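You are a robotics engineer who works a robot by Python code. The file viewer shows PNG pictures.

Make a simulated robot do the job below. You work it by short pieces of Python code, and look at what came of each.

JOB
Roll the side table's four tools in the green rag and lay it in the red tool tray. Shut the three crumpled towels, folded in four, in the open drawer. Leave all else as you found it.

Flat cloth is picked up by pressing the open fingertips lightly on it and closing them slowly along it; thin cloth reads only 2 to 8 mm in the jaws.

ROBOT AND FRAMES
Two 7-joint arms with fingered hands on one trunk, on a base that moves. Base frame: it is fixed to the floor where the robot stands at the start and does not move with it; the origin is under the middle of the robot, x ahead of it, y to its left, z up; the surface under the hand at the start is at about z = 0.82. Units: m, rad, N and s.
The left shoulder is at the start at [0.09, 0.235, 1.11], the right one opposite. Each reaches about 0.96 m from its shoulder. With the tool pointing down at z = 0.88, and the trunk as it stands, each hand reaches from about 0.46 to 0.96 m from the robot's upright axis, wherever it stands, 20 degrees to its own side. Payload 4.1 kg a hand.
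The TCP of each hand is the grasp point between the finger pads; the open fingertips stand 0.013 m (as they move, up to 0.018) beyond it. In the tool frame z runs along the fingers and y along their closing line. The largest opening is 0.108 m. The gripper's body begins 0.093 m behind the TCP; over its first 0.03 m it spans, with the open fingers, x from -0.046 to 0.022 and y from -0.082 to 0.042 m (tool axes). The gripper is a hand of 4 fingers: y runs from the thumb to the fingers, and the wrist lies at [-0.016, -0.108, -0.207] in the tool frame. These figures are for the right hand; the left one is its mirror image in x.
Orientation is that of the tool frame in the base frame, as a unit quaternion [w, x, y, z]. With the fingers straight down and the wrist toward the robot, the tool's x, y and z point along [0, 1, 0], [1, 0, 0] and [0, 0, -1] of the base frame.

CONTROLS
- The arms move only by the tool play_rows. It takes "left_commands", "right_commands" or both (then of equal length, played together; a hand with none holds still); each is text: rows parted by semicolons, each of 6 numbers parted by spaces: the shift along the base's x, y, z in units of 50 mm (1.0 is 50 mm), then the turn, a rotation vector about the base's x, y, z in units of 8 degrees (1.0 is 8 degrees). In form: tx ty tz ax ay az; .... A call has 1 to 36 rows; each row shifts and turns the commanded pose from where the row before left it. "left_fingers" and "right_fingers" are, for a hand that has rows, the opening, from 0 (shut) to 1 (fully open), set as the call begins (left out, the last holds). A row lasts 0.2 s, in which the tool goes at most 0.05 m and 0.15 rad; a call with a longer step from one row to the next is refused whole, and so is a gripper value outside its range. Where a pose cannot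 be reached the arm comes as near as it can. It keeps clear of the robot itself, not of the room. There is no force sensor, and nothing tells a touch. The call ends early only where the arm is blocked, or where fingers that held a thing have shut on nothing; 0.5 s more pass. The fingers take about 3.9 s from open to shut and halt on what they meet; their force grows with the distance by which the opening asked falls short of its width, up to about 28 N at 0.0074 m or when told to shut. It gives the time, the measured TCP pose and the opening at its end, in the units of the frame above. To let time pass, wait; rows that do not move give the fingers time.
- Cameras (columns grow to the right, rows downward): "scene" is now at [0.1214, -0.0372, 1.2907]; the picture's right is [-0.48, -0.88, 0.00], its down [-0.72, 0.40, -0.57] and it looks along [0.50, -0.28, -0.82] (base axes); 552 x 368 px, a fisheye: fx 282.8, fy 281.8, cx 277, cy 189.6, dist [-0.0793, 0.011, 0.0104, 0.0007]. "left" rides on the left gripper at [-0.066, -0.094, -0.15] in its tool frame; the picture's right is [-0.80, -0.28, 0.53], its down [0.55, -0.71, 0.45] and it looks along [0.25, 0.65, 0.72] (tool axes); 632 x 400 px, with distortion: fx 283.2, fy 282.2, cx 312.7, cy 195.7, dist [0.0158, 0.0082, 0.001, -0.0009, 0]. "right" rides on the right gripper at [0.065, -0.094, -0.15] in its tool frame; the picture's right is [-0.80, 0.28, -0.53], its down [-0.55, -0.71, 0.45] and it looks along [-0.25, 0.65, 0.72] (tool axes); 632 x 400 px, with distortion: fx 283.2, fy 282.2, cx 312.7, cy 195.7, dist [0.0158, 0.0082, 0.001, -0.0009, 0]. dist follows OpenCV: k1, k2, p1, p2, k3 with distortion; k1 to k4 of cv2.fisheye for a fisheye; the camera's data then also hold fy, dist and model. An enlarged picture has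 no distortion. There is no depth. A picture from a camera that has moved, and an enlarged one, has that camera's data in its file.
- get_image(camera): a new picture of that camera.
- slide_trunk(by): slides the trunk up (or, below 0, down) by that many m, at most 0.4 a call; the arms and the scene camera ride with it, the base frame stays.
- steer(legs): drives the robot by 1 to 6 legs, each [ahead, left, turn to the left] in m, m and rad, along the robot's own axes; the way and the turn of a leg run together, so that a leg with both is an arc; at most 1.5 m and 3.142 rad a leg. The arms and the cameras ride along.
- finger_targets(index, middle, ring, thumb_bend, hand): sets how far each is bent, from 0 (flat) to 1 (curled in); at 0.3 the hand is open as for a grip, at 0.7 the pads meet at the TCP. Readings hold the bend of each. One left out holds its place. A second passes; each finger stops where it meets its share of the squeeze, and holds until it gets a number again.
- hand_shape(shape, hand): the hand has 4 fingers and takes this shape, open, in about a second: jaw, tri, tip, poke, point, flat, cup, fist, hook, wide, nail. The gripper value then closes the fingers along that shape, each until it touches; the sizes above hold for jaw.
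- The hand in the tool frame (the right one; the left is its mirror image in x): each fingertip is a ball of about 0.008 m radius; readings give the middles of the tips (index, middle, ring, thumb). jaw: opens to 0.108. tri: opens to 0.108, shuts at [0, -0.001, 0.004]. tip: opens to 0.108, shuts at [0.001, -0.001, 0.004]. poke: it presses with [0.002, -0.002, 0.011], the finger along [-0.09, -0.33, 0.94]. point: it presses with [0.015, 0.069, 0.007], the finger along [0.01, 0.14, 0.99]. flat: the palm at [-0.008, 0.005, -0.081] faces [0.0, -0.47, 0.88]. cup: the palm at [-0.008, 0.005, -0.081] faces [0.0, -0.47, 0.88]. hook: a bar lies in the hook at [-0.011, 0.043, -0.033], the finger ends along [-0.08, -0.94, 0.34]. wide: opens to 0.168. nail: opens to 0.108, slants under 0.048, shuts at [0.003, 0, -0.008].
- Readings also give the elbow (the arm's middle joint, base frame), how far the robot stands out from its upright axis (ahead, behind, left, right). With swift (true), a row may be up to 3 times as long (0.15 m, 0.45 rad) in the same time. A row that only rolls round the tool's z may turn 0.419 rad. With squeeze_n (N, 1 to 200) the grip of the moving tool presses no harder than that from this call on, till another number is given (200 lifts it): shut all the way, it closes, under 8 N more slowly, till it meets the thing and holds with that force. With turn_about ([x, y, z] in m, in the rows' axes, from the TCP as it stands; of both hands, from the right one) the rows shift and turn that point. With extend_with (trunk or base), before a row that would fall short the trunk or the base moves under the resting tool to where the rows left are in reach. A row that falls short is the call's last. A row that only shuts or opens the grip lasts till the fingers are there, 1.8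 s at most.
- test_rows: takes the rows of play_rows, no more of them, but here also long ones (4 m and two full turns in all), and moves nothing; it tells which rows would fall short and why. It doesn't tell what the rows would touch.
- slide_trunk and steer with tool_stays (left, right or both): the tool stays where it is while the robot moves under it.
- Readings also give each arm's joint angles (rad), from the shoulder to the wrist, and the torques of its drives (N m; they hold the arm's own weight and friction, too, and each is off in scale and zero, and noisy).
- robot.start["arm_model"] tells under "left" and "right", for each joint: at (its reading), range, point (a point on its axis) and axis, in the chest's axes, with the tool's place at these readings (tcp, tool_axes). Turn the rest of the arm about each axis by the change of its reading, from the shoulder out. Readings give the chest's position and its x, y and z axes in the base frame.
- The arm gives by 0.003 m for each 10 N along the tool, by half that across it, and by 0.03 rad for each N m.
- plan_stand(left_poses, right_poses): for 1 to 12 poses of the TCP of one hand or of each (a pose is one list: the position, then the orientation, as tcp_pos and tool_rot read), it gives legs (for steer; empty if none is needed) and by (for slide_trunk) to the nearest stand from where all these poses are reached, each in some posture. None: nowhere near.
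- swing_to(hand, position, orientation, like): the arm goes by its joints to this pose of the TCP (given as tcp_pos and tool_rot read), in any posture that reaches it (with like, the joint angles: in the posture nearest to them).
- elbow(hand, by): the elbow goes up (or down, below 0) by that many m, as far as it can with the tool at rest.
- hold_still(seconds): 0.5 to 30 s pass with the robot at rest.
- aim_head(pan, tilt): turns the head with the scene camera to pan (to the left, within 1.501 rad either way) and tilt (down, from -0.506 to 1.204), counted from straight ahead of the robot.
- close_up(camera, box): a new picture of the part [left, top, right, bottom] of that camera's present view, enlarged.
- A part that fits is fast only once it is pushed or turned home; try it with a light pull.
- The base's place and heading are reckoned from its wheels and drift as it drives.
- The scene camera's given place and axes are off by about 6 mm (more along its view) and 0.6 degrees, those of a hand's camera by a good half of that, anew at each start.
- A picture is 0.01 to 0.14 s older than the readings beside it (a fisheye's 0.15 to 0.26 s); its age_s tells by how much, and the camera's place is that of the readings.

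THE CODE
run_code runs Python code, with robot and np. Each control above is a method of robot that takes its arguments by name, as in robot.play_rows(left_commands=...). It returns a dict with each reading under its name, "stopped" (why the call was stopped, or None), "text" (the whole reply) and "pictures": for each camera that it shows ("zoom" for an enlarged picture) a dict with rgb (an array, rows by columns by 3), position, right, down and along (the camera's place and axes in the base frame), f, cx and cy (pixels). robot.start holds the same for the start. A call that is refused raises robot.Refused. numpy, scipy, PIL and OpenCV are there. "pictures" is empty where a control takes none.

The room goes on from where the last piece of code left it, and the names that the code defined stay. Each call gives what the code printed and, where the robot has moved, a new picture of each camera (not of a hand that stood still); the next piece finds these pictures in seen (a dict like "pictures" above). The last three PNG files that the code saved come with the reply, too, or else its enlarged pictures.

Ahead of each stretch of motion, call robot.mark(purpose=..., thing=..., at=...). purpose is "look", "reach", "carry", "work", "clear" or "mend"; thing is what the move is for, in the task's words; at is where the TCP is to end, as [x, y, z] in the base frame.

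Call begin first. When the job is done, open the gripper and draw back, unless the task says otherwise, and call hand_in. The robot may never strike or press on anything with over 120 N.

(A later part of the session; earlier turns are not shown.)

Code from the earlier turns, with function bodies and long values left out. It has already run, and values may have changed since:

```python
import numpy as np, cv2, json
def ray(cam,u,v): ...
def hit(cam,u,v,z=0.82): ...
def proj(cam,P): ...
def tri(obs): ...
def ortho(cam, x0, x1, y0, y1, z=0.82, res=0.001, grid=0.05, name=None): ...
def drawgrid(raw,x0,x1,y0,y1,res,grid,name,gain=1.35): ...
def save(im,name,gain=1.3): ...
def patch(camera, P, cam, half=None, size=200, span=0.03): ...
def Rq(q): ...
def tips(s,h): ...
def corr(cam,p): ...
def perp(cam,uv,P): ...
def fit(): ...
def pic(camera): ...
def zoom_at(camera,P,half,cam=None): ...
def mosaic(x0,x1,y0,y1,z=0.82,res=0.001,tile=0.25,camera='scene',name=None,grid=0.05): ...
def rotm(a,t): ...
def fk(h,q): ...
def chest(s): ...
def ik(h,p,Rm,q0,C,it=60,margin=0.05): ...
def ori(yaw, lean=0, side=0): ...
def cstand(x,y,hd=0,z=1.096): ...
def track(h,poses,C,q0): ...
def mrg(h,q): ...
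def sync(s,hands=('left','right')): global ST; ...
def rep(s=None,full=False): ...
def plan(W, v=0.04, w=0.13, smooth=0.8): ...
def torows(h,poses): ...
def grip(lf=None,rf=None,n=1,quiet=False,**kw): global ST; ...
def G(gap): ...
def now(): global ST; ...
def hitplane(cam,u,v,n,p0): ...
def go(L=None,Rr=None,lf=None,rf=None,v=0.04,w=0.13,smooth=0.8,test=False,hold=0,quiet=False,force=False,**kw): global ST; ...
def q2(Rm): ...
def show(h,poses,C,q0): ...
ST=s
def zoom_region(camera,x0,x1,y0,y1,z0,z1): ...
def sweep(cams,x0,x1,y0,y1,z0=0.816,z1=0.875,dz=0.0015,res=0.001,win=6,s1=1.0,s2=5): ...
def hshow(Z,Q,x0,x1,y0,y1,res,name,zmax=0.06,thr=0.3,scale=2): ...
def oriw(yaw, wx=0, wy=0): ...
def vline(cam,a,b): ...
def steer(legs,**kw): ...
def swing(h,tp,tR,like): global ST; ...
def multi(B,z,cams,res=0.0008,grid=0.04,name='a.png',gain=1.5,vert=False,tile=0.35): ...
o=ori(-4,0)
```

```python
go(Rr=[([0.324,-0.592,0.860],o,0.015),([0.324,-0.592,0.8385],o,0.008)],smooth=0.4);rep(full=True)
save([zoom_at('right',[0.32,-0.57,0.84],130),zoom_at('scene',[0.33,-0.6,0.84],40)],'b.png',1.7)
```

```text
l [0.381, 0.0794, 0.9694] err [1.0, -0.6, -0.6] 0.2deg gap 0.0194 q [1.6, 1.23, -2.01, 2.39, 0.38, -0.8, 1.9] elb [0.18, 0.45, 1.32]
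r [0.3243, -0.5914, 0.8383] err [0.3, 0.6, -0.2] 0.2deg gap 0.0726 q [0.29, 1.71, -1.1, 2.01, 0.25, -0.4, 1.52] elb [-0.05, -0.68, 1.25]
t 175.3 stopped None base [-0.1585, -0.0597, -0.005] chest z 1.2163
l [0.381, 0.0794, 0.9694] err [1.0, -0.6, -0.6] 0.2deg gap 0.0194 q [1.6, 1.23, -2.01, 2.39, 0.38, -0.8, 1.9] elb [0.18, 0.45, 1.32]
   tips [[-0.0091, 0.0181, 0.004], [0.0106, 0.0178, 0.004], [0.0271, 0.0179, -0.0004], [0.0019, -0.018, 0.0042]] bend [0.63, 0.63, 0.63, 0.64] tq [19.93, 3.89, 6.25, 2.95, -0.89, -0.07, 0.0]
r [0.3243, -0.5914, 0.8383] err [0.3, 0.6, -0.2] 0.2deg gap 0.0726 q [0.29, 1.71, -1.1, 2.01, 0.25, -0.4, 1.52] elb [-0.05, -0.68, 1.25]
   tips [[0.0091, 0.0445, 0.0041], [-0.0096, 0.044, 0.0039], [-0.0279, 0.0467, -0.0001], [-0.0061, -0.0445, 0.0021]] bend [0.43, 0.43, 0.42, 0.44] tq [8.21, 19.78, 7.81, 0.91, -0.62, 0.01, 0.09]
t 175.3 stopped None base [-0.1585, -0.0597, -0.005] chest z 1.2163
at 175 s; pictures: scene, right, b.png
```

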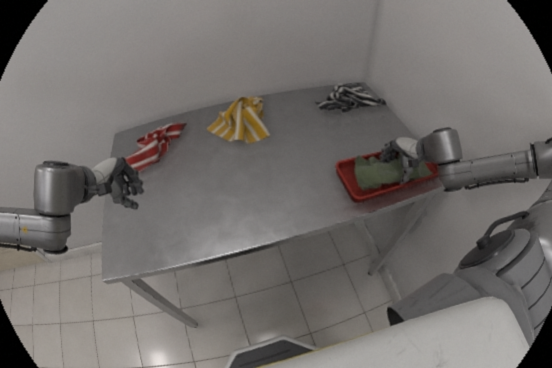

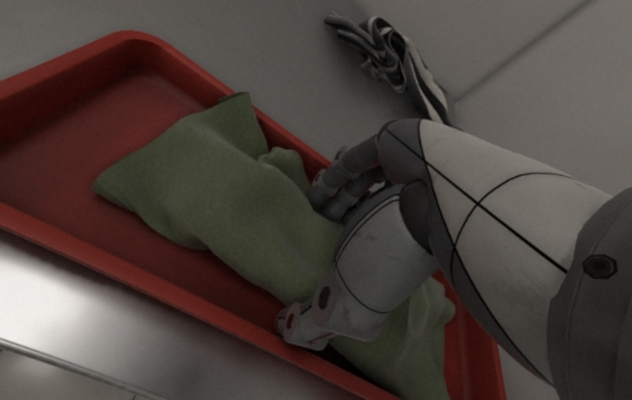

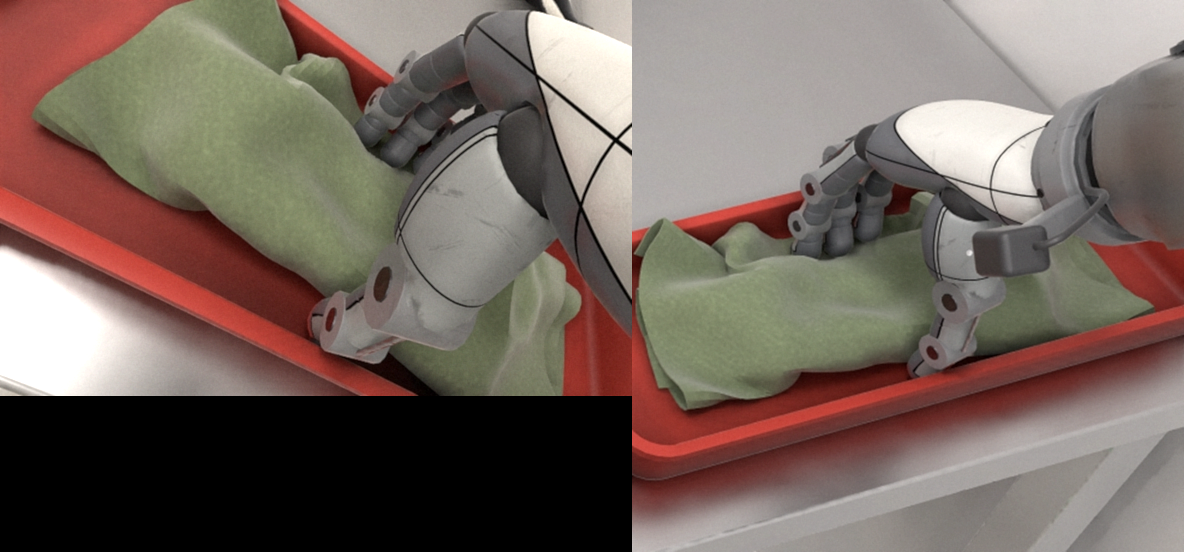

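```python
go(Rr=[([0.324,-0.592,0.837],o,0.008)],rf=G(0.022),squeeze_n=15,smooth=0,hold=9,quiet=True);print(ST['right_fingertips'],ST['right_finger_gap'],ST['right_tcp_pos'])
go(Rr=[([0.324,-0.592,0.89],o,0.012)],smooth=0.5,quiet=True);print(ST['right_fingertips'],ST['right_finger_gap'])
```

```text
[[0.0081, 0.0184, 0.0035], [-0.0105, 0.0175, 0.0028], [-0.028, 0.0188, 0.002], [0.0002, -0.0162, 0.0011]] 0.0266 [0.324, -0.5915, 0.8368]
[[0.0096, 0.0149, 0.0047], [-0.0103, 0.0161, 0.004], [-0.0272, 0.0108, 0.0], [-0.0003, -0.0185, 0.0027]] 0.0182
at 181 s; pictures: scene, right
```

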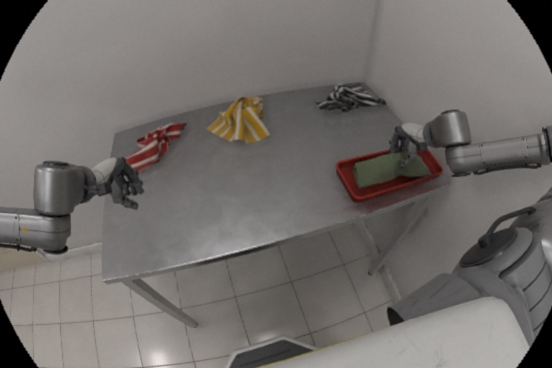

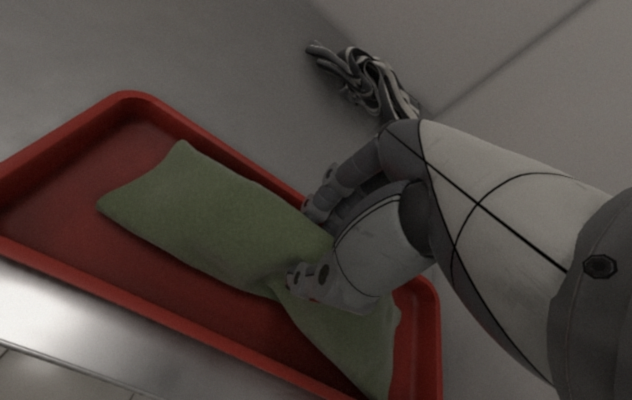

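```python
save([zoom_at('right',[0.32,-0.57,0.86],170),zoom_at('scene',[0.33,-0.6,0.86],55)],'b.png',1.7)
```

```text
at 182 s; pictures: b.png
```

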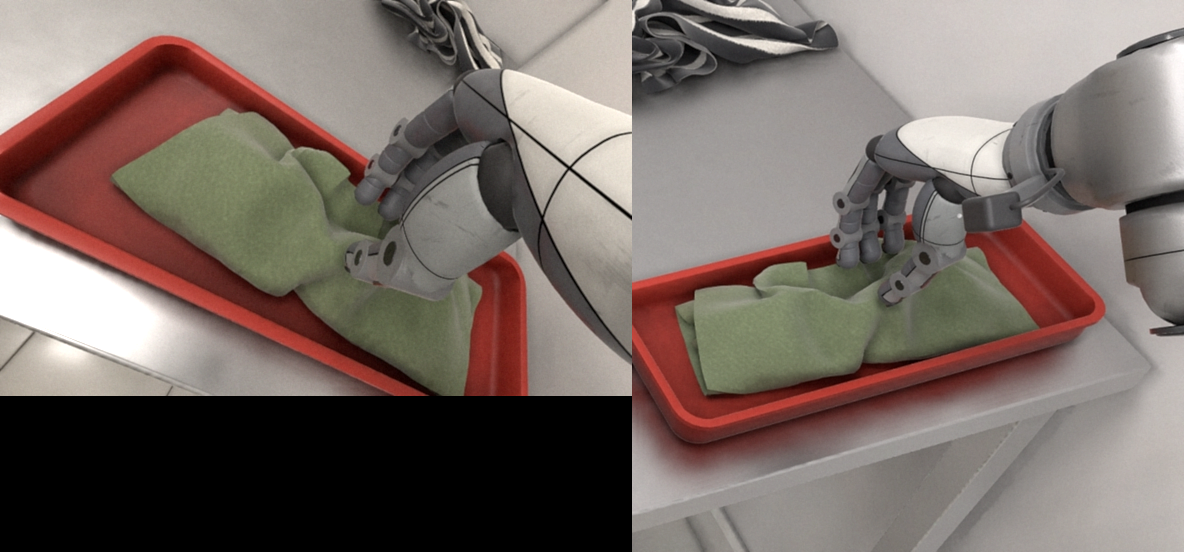

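```python
go(Rr=[([0.324,-0.592,0.884],o,0.004)],rf=G(0.073),hold=7,smooth=0,quiet=True)
go(Rr=[([0.324,-0.592,0.860],o,0.015),([0.324,-0.592,0.837],o,0.008)],smooth=0.4,quiet=True);print(ST['right_tcp_pos'],ST['right_finger_gap'])
grip(rf=0,squeeze_n=15,n=11,quiet=True);print(ST['right_fingertips'],ST['right_finger_gap'],ST['right_tcp_pos'])
go(Rr=[([0.324,-0.592,0.90],o,0.015)],smooth=0.5,quiet=True);print(ST['right_fingertips'],ST['right_finger_gap'])
```

```text
[0.3242, -0.5919, 0.8378] 0.0711
[[0.0089, -0.001, 0.0031], [-0.0103, 0.0015, 0.0034], [-0.0265, 0.0152, -0.0005], [-0.0015, -0.0238, 0.0021]] 0.0053 [0.3237, -0.5906, 0.8434]
[[0.0115, -0.0003, 0.0037], [-0.0096, -0.0004, 0.0037], [-0.0276, 0.0097, -0.0016], [-0.0008, -0.0222, 0.0027]] 0.0027
at 192 s; pictures: scene, right
```

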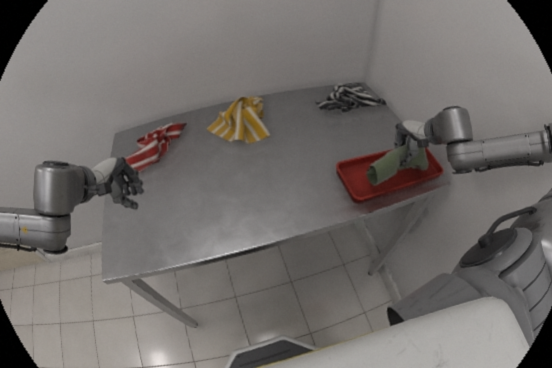

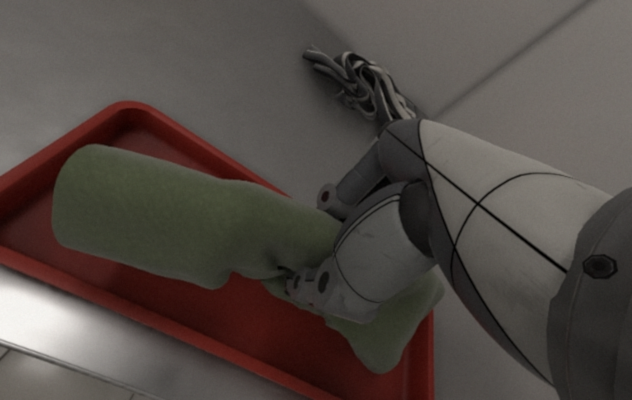

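```python
robot.mark(purpose='mend',thing='slack roll of green rag, to roll it again',at=[0.36,-0.12,0.845])
go(Rr=[([0.335,-0.585,0.935],o,0.025),([0.42,-0.16,0.93],ori(-2)),([0.41,-0.125,0.875],ori(-2),0.02),([0.365,-0.12,0.85],ori(-2),0.015)],quiet=True)
grip(rf=G(0.06),quiet=True)
go(Rr=[([0.365,-0.12,0.89],ori(-2),0.025),([0.43,-0.27,0.95],ori(5))],rf=G(0.03))
multi((0.24,0.52,-0.32,0.08),0.835,('scene','right'),res=0.0006,grid=0.02,vert=False,gain=1.6,name='a.png')
save([zoom_at('left',[0.37,-0.1,0.83],150),zoom_at('scene',[0.37,-0.12,0.83],60)],'b.png',1.6)
```

```text
l [0.3812, 0.0805, 0.9692] err [1.2, 0.5, -0.8] 0.1deg gap 0.0194 q [1.6, 1.23, -2.01, 2.4, 0.38, -0.8, 1.9] elb [0.18, 0.45, 1.32]
r [0.4298, -0.2702, 0.9495] err [-0.2, -0.2, -0.5] 0.3deg gap 0.0285 q [0.93, 1.14, -1.14, 2.28, 0.65, -1.3, 1.35] elb [0.16, -0.6, 1.16]
t 201.0 stopped None base [-0.1585, -0.0597, -0.005] chest z 1.216
at 201 s; pictures: scene, right, a.png, b.png
```

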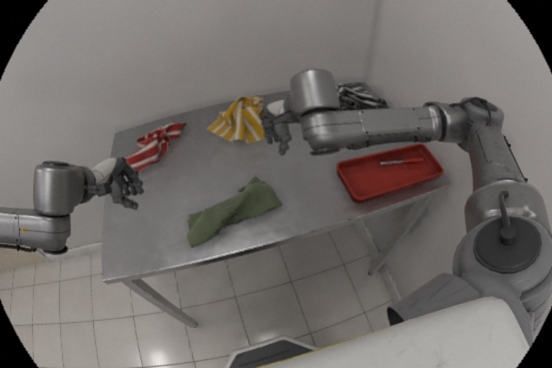

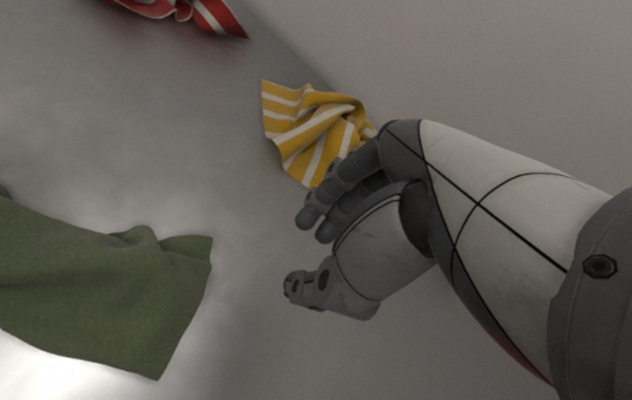

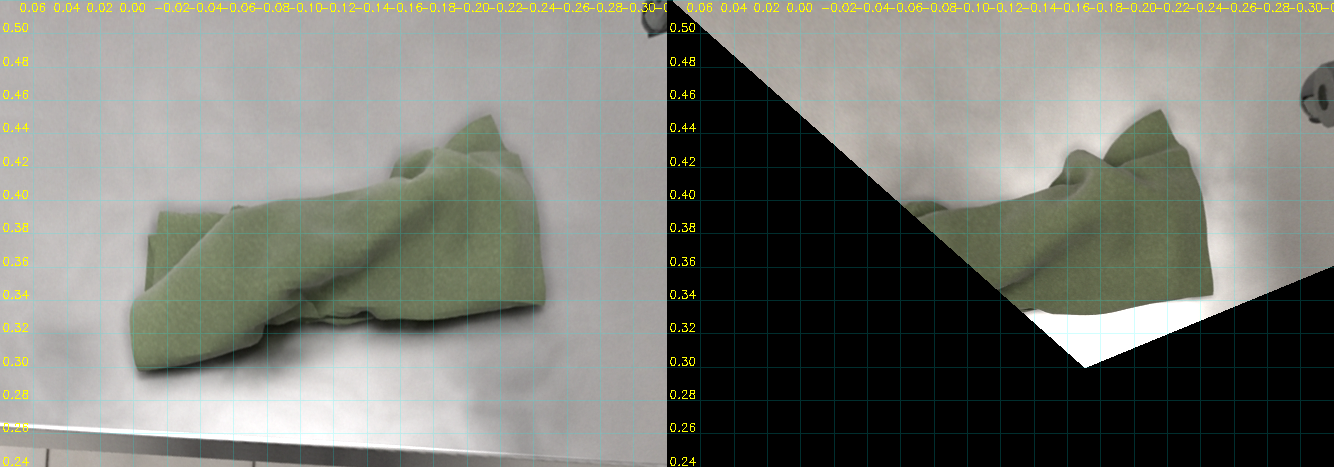

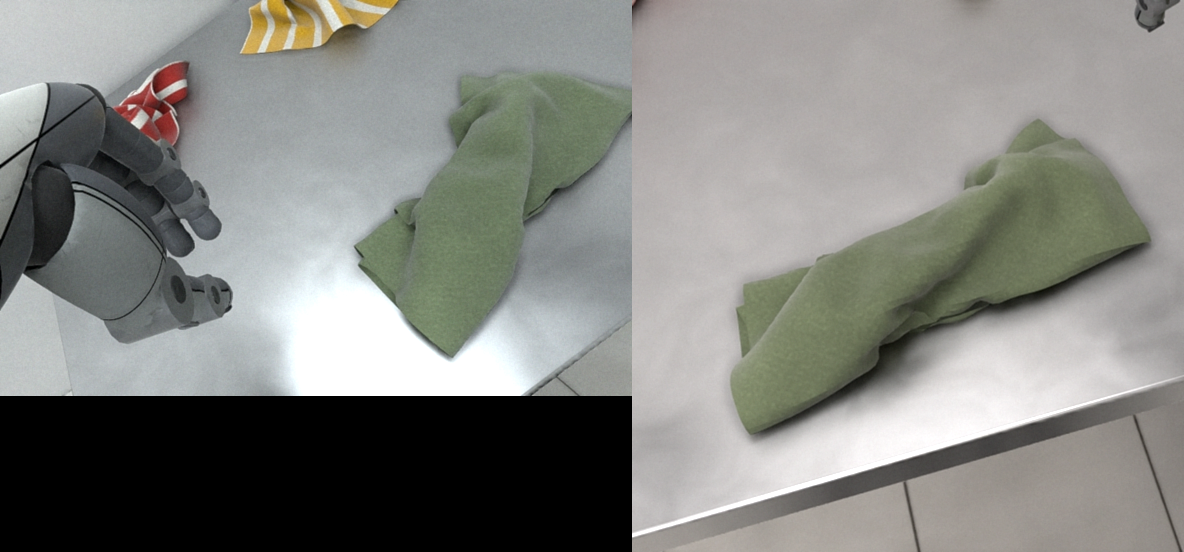

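```python
save([zoom_at('right',[0.41,-0.2,0.83],70),zoom_at('left',[0.37,-0.03,0.83],70)],'a.png',1.8)
save([zoom_at('scene',[0.41,-0.2,0.83],24),zoom_at('scene',[0.33,-0.6,0.83],50)],'b.png',1.7)
```

```text
at 201 s; pictures: a.png, b.png
```

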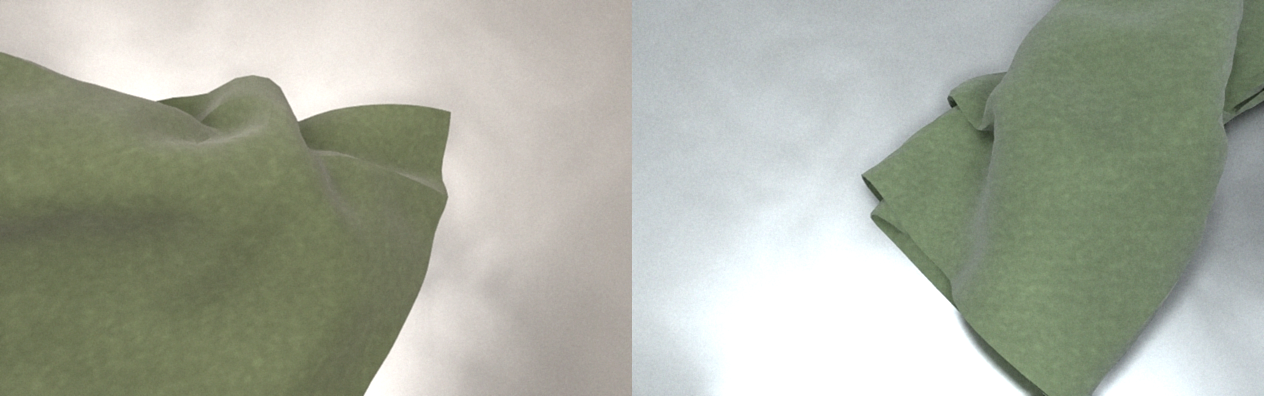

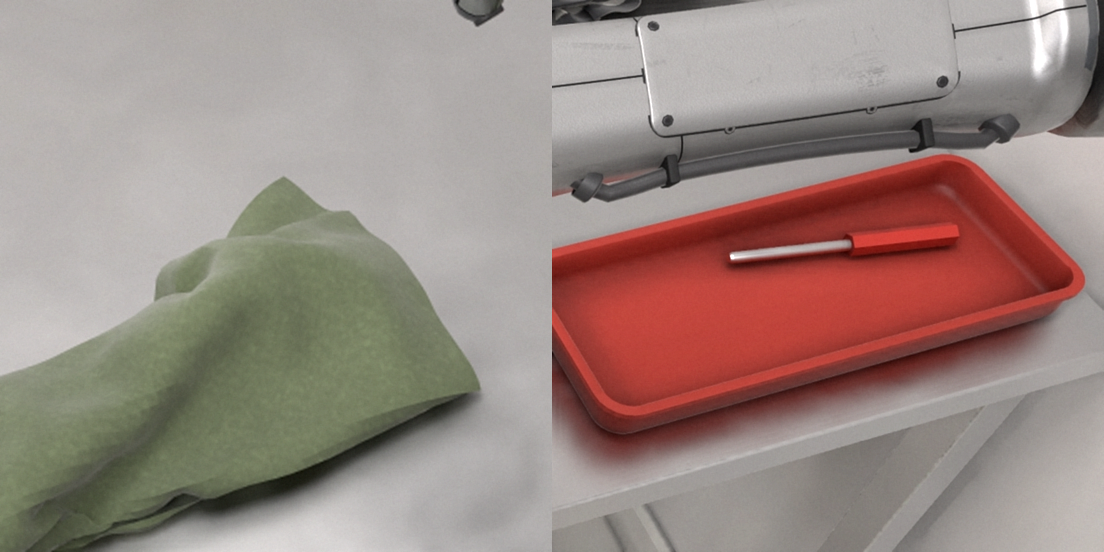

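```python
zr=zoom_at('right',[0.41,-0.2,0.83],70);zs=zoom_at('scene',[0.41,-0.2,0.83],24)
for a,b in (((285,177),(450,112)),((350,212),(447,195)),((227,238),(300,122))): print(tri([(zs,*a),(zr,*b)]))
save([zr],'a.png',1.8)
```

```text
(array([ 0.45914725, -0.21639836,  0.82496646]), [0.0003, 0.0003])
(array([ 0.43374836, -0.23274774,  0.82597959]), [0.0008, 0.0008])
(array([ 0.41975678, -0.18366104,  0.84883737]), [0.0, 0.0])
at 201 s; pictures: a.png
```

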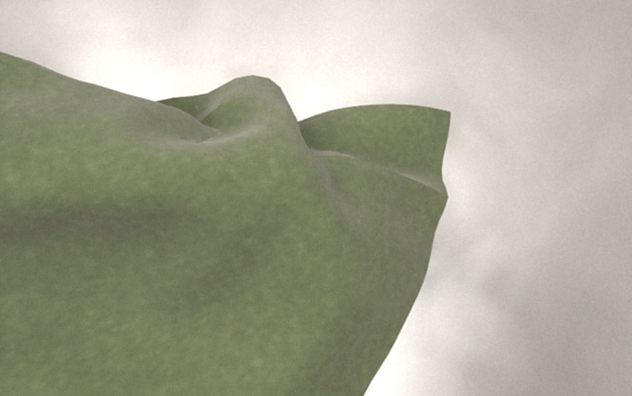

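```python
robot.mark(purpose='mend',thing='unroll the green rag by its outer corner',at=[0.443,-0.209,0.832])
o=ori(68)
go(Rr=[([0.444,-0.215,0.885],ori(60)),([0.443,-0.209,0.85],o,0.02),([0.443,-0.209,0.832],o,0.01)],rf=G(0.023),quiet=True);print(ST['right_tcp_pos'],ST['right_finger_gap'])
grip(rf=0,squeeze_n=15,n=6,quiet=True)
go(Rr=[([0.44,-0.205,0.87],o,0.015),([0.43,-0.19,0.93],ori(50),0.02)])
save([zoom_at('left',[0.39,-0.14,0.86],150),zoom_at('scene',[0.39,-0.14,0.86],60)],'b.png',1.6)
```

```text
[0.4436, -0.2084, 0.8334] 0.0251
l [0.3812, 0.0804, 0.9693] err [1.2, 0.4, -0.7] 0.1deg gap 0.0194 q [1.6, 1.23, -2.01, 2.4, 0.38, -0.8, 1.9] elb [0.18, 0.45, 1.32]
r [0.4306, -0.19, 0.9298] err [0.6, 0.0, -0.2] 0.3deg gap 0.0011 q [1.09, 1.09, -1.28, 2.15, 1.0, -0.83, 0.57] elb [0.19, -0.57, 1.18]
t 208.0 stopped None base [-0.1585, -0.0597, -0.005] chest z 1.2159
at 208 s; pictures: scene, right, b.png
```

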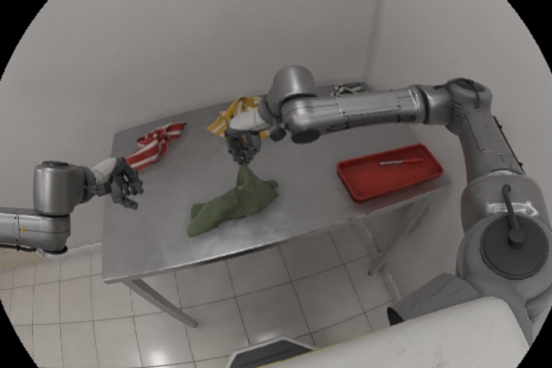

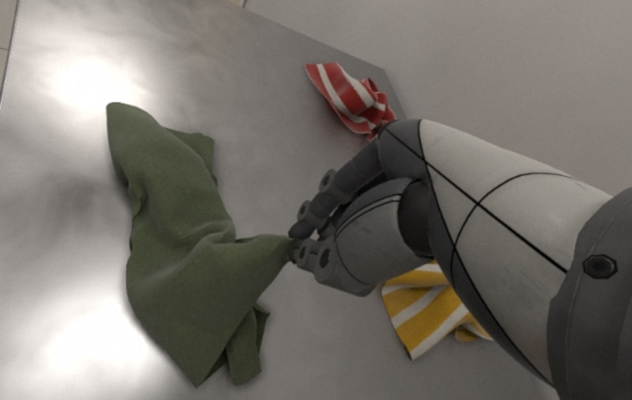

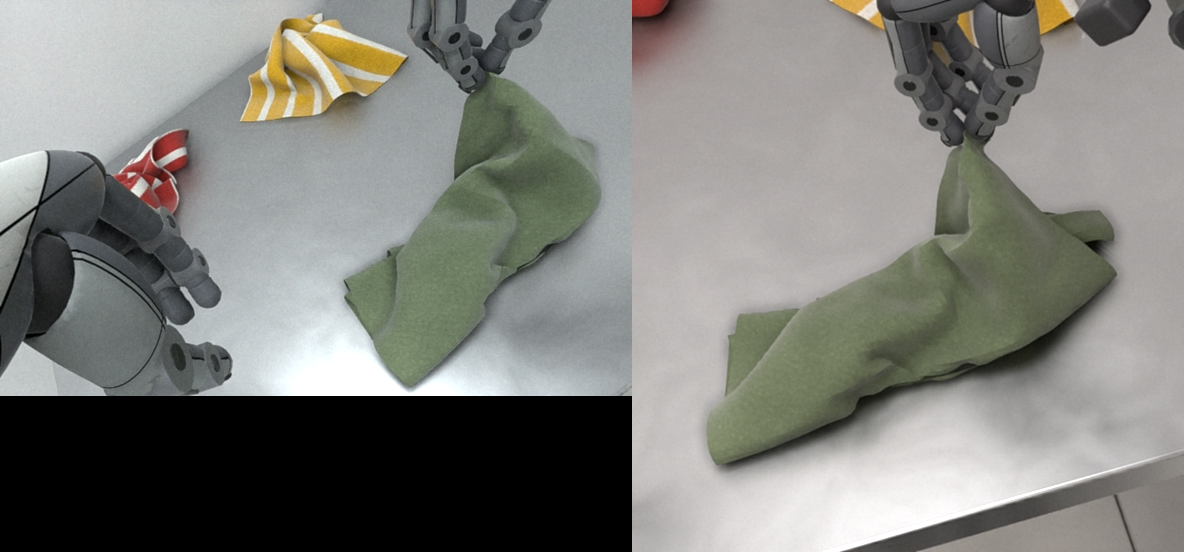

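```python
go(Rr=[([0.45,-0.17,0.99],ori(35),0.018),([0.455,-0.16,1.04],ori(25),0.018)])
save([zoom_at('left',[0.41,-0.12,0.88],170),zoom_at('scene',[0.41,-0.12,0.88],70)],'b.png',1.6)
```

```text
l [0.3812, 0.0806, 0.9693] err [1.2, 0.6, -0.7] 0.1deg gap 0.0194 q [1.6, 1.23, -2.01, 2.4, 0.37, -0.8, 1.9] elb [0.18, 0.45, 1.32]
r [0.4558, -0.1591, 1.0398] err [0.8, 0.9, -0.2] 0.3deg gap 0.0004 q [1.26, 1.0, -1.18, 2.19, 0.96, -1.22, 1.1] elb [0.23, -0.54, 1.22]
t 210.7 stopped None base [-0.1585, -0.0597, -0.005] chest z 1.2167
at 211 s; pictures: scene, right, b.png
```

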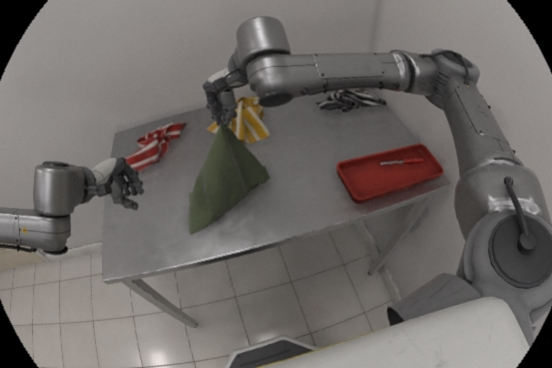

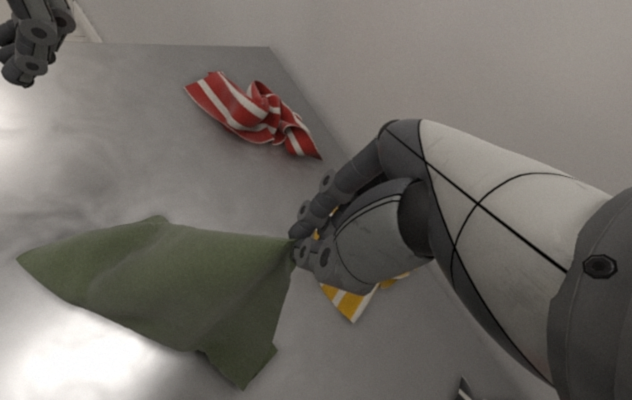

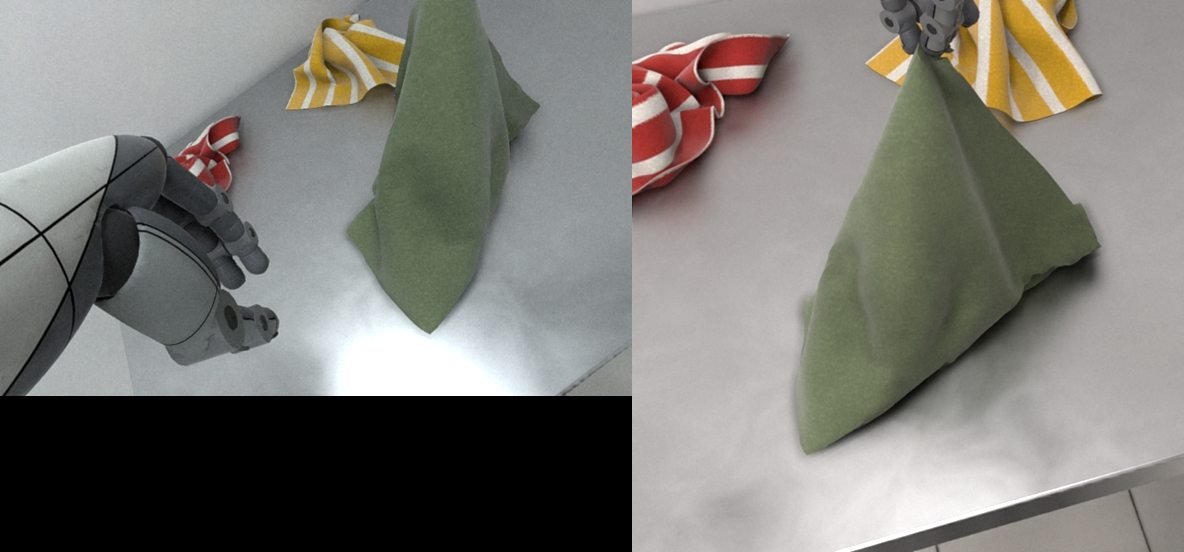

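```python
go(Rr=[([0.47,-0.15,1.14],ori(20,12),0.015)])
save([zoom_at('left',[0.42,-0.12,0.88],170),zoom_at('scene',[0.43,-0.12,0.9],70)],'b.png',1.6)
```

```text
l [0.3812, 0.0806, 0.9692] err [1.2, 0.6, -0.8] 0.1deg gap 0.0194 q [1.6, 1.23, -2.02, 2.4, 0.38, -0.8, 1.9] elb [0.18, 0.45, 1.32]
r [0.4701, -0.1496, 1.1393] err [0.1, 0.4, -0.7] 0.2deg gap 0.0 q [1.36, 1.04, -1.1, 2.25, 0.88, -1.29, 1.24] elb [0.23, -0.54, 1.25]
t 213.0 stopped None base [-0.1585, -0.0597, -0.005] chest z 1.2149
at 213 s; pictures: scene, right, b.png
```

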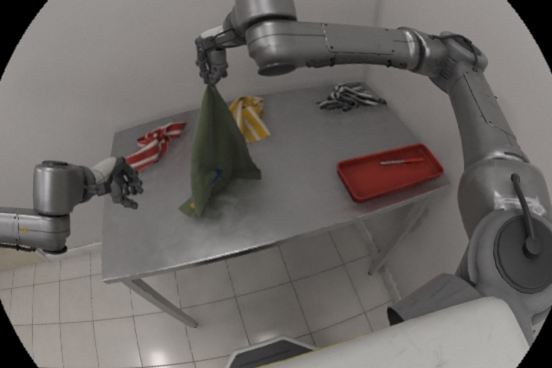

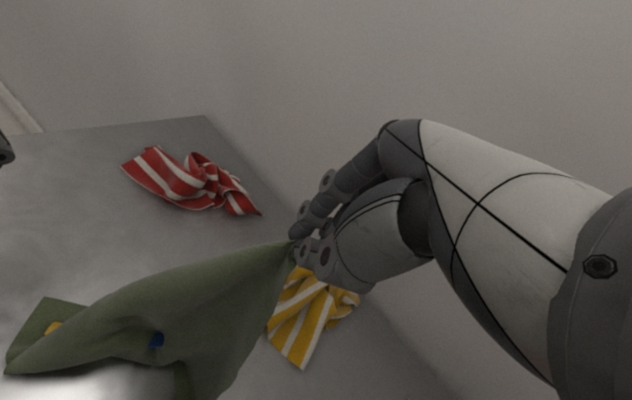

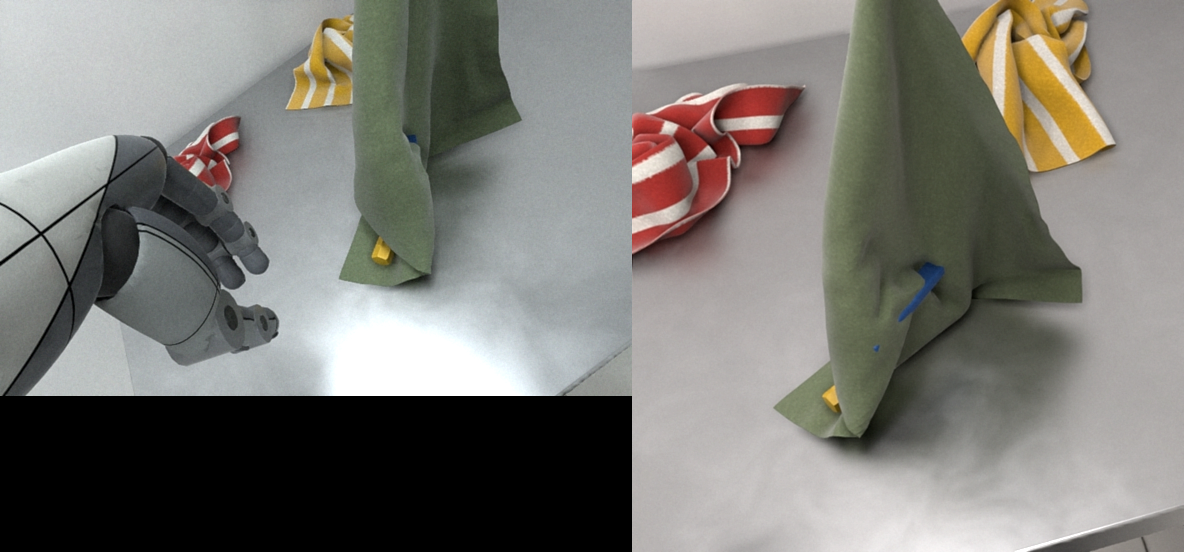

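```python
go(Rr=[([0.47,-0.135,1.21],ori(20,22),0.012)])
save([zoom_at('left',[0.43,-0.1,0.9],170),zoom_at('scene',[0.43,-0.1,0.92],70)],'b.png',1.6)
```

```text
l [0.3811, 0.0806, 0.9693] err [1.1, 0.6, -0.7] 0.1deg gap 0.0194 q [1.6, 1.23, -2.02, 2.4, 0.38, -0.8, 1.9] elb [0.18, 0.45, 1.32]
r [0.4704, -0.1348, 1.2098] err [0.4, 0.2, -0.2] 0.4deg gap 0.0 q [1.42, 1.05, -1.05, 2.28, 0.79, -1.3, 1.29] elb [0.23, -0.53, 1.28]
t 219.2 stopped None base [-0.1585, -0.0597, -0.005] chest z 1.2154
at 219 s; pictures: scene, right, b.png
```

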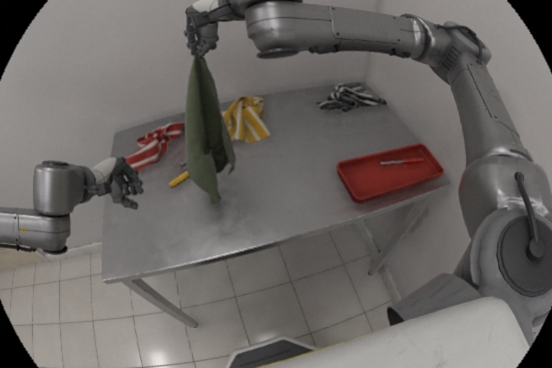

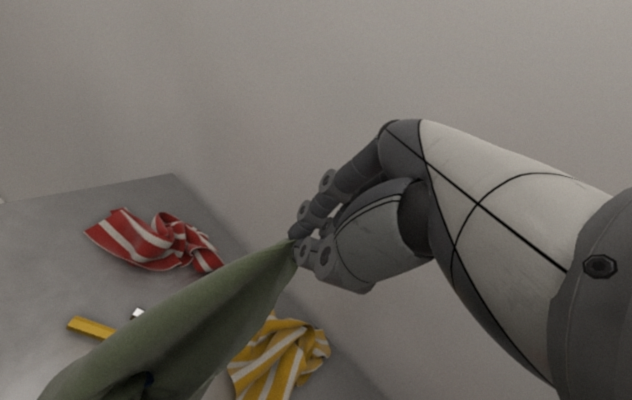

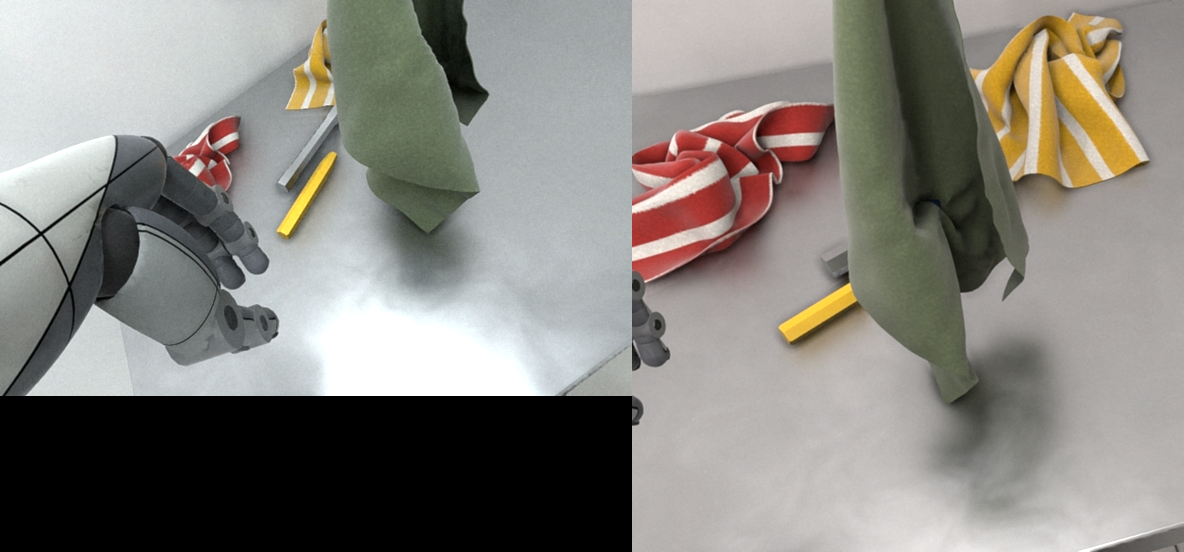

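```python
zs=zoom_at('scene',[0.45,-0.13,0.97],36);zr=zoom_at('right',[0.45,-0.12,0.97],110)
save([zs,zr],'b.png',2.0)
save([pic('left'),zoom_at('left',[0.45,-0.13,0.95],80)],'a.png',1.8)
```

```text
at 223 s; pictures: b.png, a.png
```

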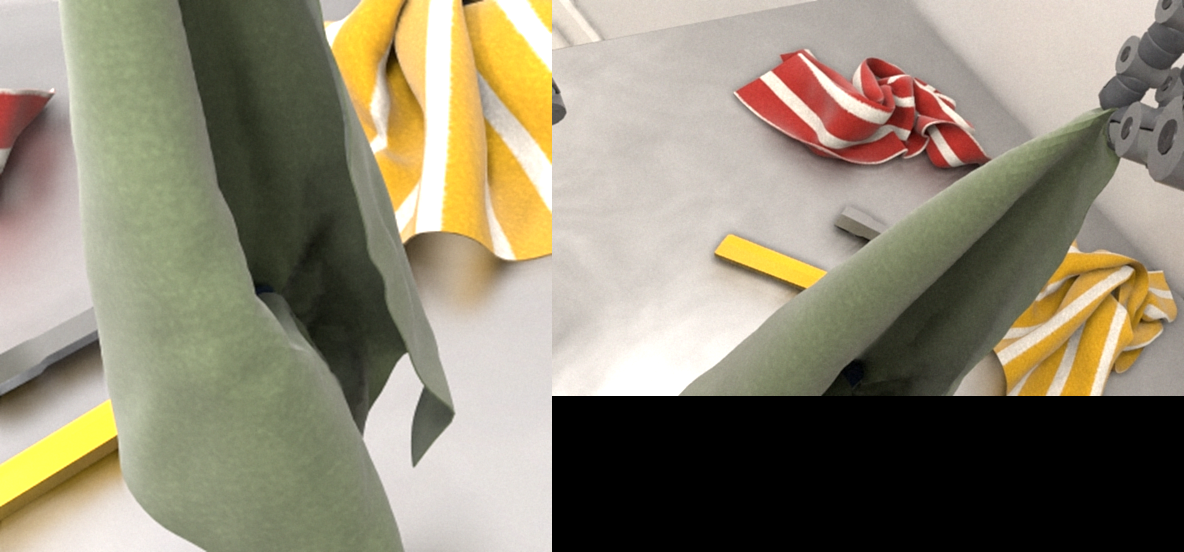

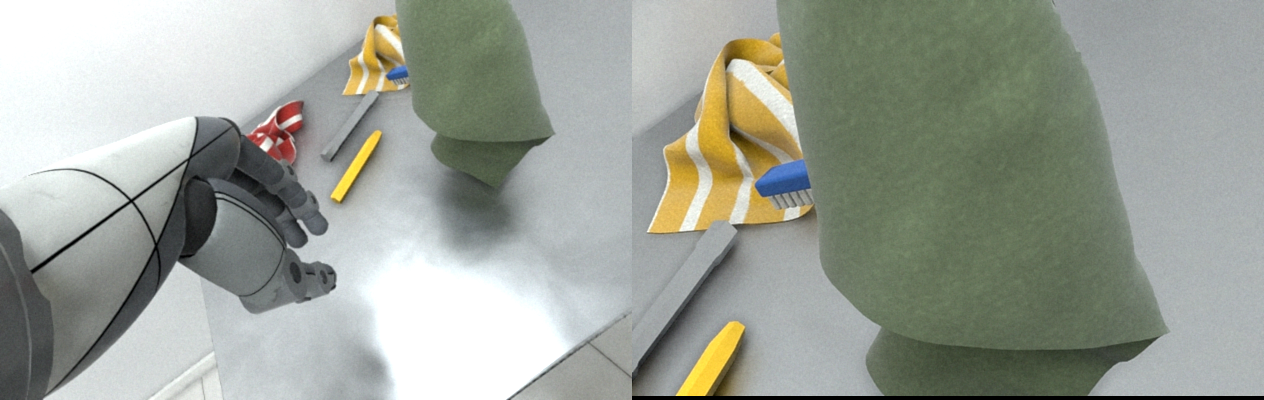

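```python
ST=robot.hold_still(seconds=1.5)
zs=zoom_at('scene',[0.46,-0.13,0.95],55);zl=zoom_at('left',[0.46,-0.13,0.92],130);zr=zoom_at('right',[0.45,-0.12,0.97],110)
save([zs,zl],'b.png',1.8)
```

```text
at 226 s; pictures: scene, b.png
```

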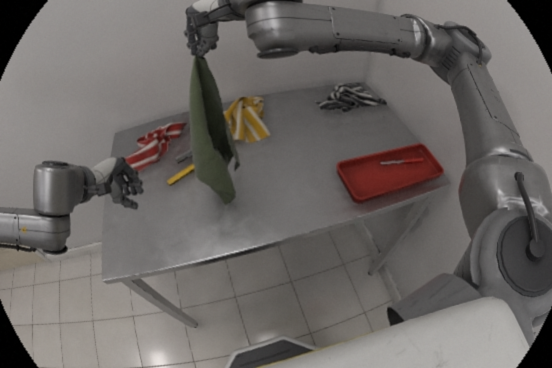

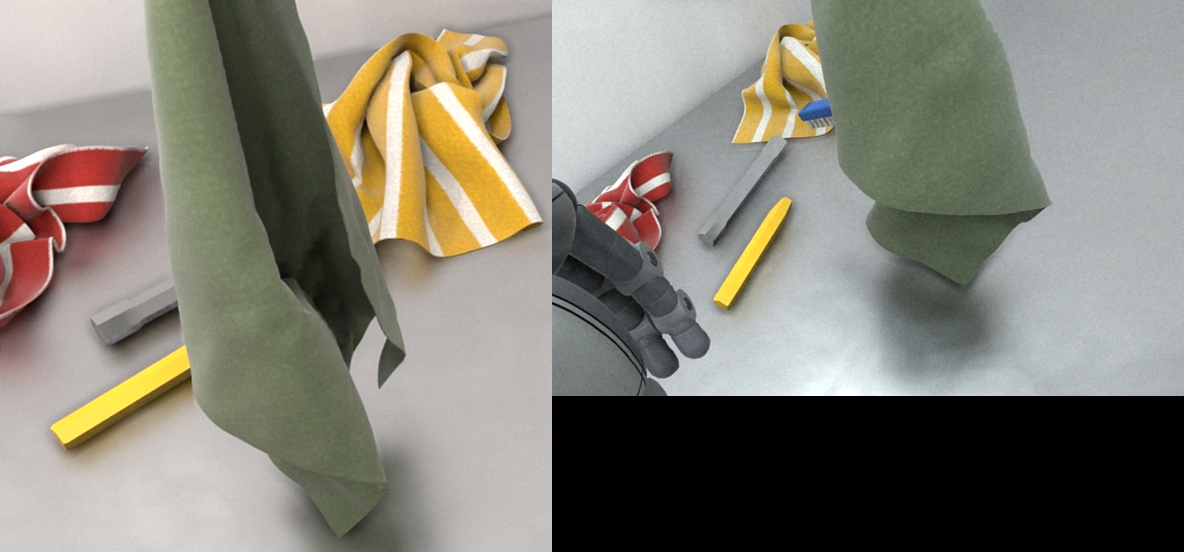

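```python
A_=np.array(ST['right_tcp_pos'])
for n,a,b in (('B',(387,488),(500,205)),('low',(341,537),(412,286)),('bend',(197,403),(290,172))):
    p,e=tri([(zs,*a),(zl,*b)]);print(n,np.round(p,3),e,np.linalg.norm(p-A_))
p,e=tri([(zs,287,279),(zr,303,372)]);print('handle end',p,e)
o_,d_=ray(zl,250,115)
for t in np.arange(0.25,0.5,0.02): q=o_+d_*t;print(np.round(q,3),round(np.linalg.norm(q-p),3),np.round(proj(zs,q)[0]))
print(hit(zs,60,436,0.827),hit(zl,236,202,0.827),hit(zs,100,332,0.83),hit(zl,226,145,0.83))
save([zr],'a.png',2.2)
```

```text
B [ 0.371 -0.142  0.891] [0.0013, 0.0013] 0.3343412735020227
low [ 0.399 -0.114  0.819] [0.0004, 0.0004] 0.39800713778650687
bend [ 0.433 -0.062  0.94 ] [0.0122, 0.0122] 0.28147678587185815
handle end [ 0.47486704 -0.12114132  0.95161545] [0.0032, 0.0032]
[ 0.449 -0.05   0.993] 0.086 [131. 289.]
[ 0.463 -0.06   0.983] 0.07 [151. 281.]
[ 0.477 -0.069  0.972] 0.056 [171. 273.]
[ 0.491 -0.078  0.961] 0.047 [189. 266.]
[ 0.505 -0.088  0.951] 0.045 [207. 259.]
[ 0.52  -0.097  0.94 ] 0.052 [223. 252.]
[ 0.534 -0.107  0.93 ] 0.064 [239. 246.]
[ 0.548 -0.116  0.919] 0.08 [254. 240.]
[ 0.562 -0.125  0.909] 0.097 [268. 234.]
[ 0.576 -0.135  0.898] 0.115 [281. 229.]
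[ 0.591 -0.144  0.888] 0.134 [294. 224.]
[ 0.605 -0.154  0.877] 0.153 [306. 219.]
[ 0.619 -0.163  0.867] 0.172 [318. 214.]
[0.52622752 0.0256557  0.827     ] [ 0.57381681 -0.09446804  0.827     ] [ 0.6022544  -0.00982056  0.83      ] [ 0.65230683 -0.14648091  0.83      ]
at 226 s; pictures: a.png
```

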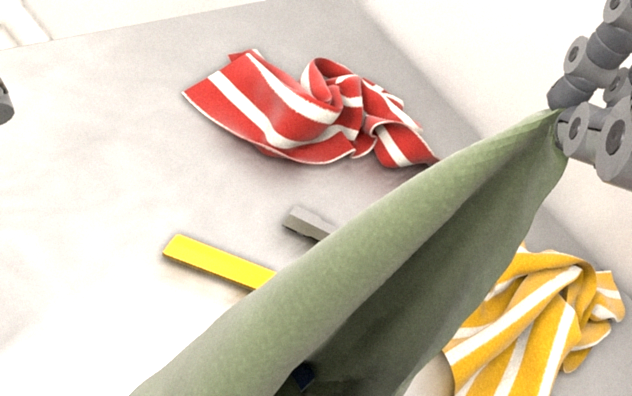

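```python
go(Rr=[([0.41,-0.21,1.08],ori(20,15),0.025),([0.36,-0.30,0.97],ori(15,8),0.025),([0.34,-0.345,0.93],ori(10,5),0.02)])
multi((0.24,0.70,-0.40,0.10),0.825,('scene',),res=0.0007,grid=0.05,gain=1.5,name='a.png',tile=0.26)
save([zoom_at('left',[0.48,-0.15,0.83],110),zoom_at('right',[0.48,-0.15,0.83],130)],'b.png',1.7)
```

```text
l [0.3811, 0.0799, 0.9694] err [1.1, -0.1, -0.6] 0.2deg gap 0.0194 q [1.59, 1.23, -2.01, 2.39, 0.37, -0.8, 1.9] elb [0.19, 0.45, 1.32]
r [0.34, -0.344, 0.9296] err [0.0, 1.0, -0.4] 0.3deg gap 0.0 q [0.88, 1.52, -1.46, 2.48, 0.25, -0.95, 1.53] elb [0.05, -0.66, 1.23]
t 233.6 stopped None base [-0.1585, -0.0597, -0.005] chest z 1.2192
at 234 s; pictures: scene, right, a.png, b.png
```

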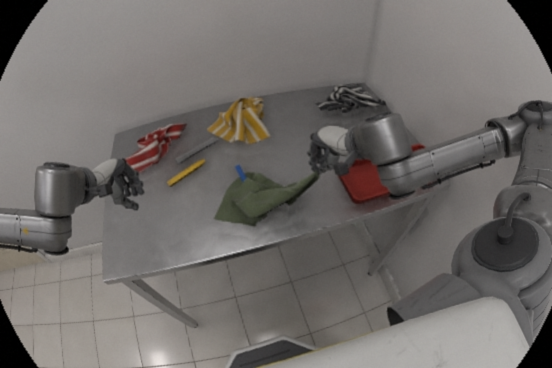

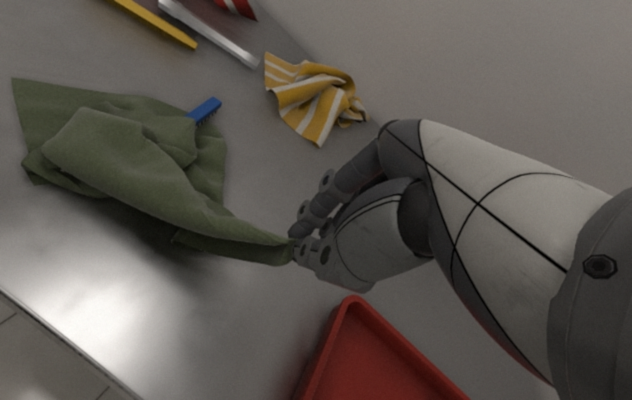

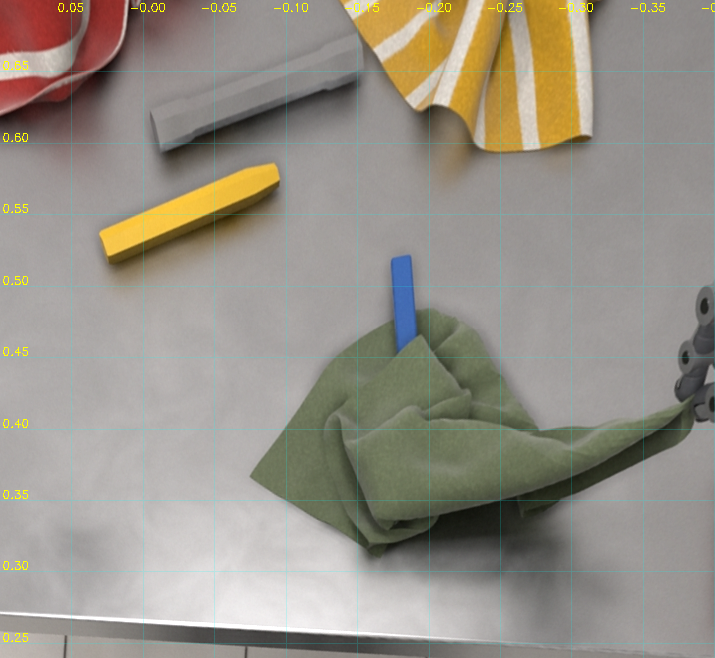

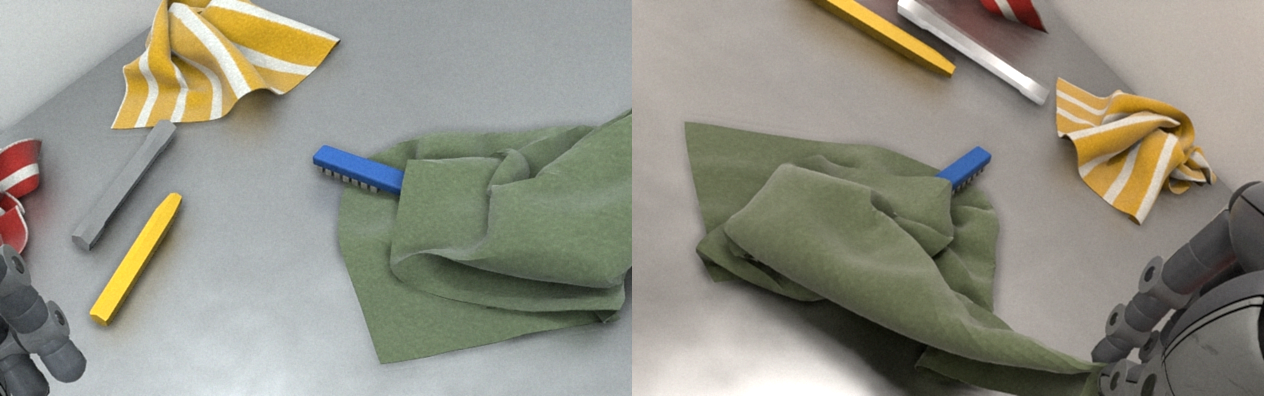

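```python
zl,zr=zoom_at('left',[0.48,-0.15,0.83],110),zoom_at('right',[0.48,-0.15,0.83],130)
print(tri([(zl,319,149),(zr,353,150)]),tri([(zl,402,176),(zr,312,178)]))
multi((0.42,0.54,-0.24,-0.12),0.846,('scene','left','right'),res=0.0004,grid=0.02,gain=1.5,name='a.png')
```

```text
(array([ 0.50440493, -0.17818539,  0.84271766]), [0.0004, 0.0004]) (array([ 0.44581153, -0.183924  ,  0.8429795 ]), [0.0029, 0.0029])
at 234 s; pictures: a.png
```

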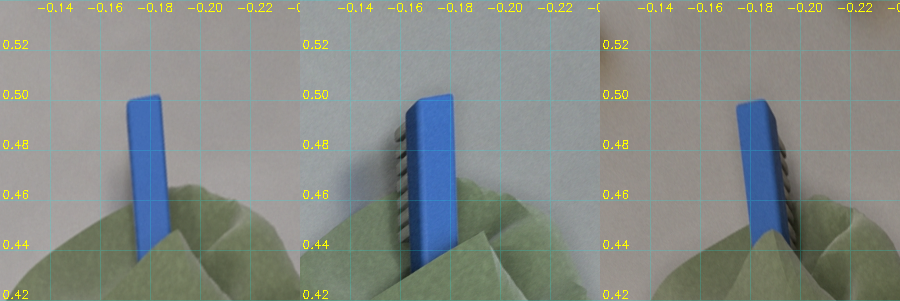

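```python
robot.mark(purpose='mend',thing='brush caught in the rag',at=[0.477,-0.179,0.842])
o=ori(-87)
go(L=[([0.46,-0.13,0.92],ori(-75)),([0.477,-0.178,0.875],o,0.025),([0.477,-0.179,0.8425],o,0.012)],lf=G(0.028),quiet=True)
grip(lf=0,squeeze_n=15,n=5)
save([zoom_at('left',[0.46,-0.18,0.84],90),zoom_at('right',[0.47,-0.18,0.84],70)],'b.png',1.7)
```

```text
l [0.4785, -0.178, 0.8417] err [1.5, 1.0, -0.8] 0.3deg gap 0.0084 q [1.75, 0.26, -2.4, 1.32, 0.62, 0.36, 1.18] elb [0.31, 0.12, 1.27]
   tips [[-0.0093, 0.0111, 0.0041], [0.0101, 0.0094, 0.0048], [0.0271, 0.0074, 0.0007], [-0.0002, -0.0144, 0.0034]] bend [0.67, 0.69, 0.7, 0.65] tq [27.96, 7.71, 3.85, -2.28, 0.55, 0.3, 0.04]
r [0.3401, -0.3446, 0.9295] err [0.1, 0.4, -0.5] 0.3deg gap 0.0 q [0.88, 1.52, -1.46, 2.49, 0.26, -0.95, 1.53] elb [0.05, -0.66, 1.23]
   tips [[0.0097, 0.0116, 0.0051], [-0.0105, 0.0021, 0.0024], [-0.0269, 0.0022, 0.0], [0.0023, -0.0008, 0.0005]] bend [0.67, 0.72, 0.71, 0.73] tq [11.49, 11.94, 7.21, 2.75, -1.33, 0.08, 0.06]
t 241.1 stopped None base [-0.1585, -0.0597, -0.005] chest z 1.2167
at 241 s; pictures: scene, left, b.png
```

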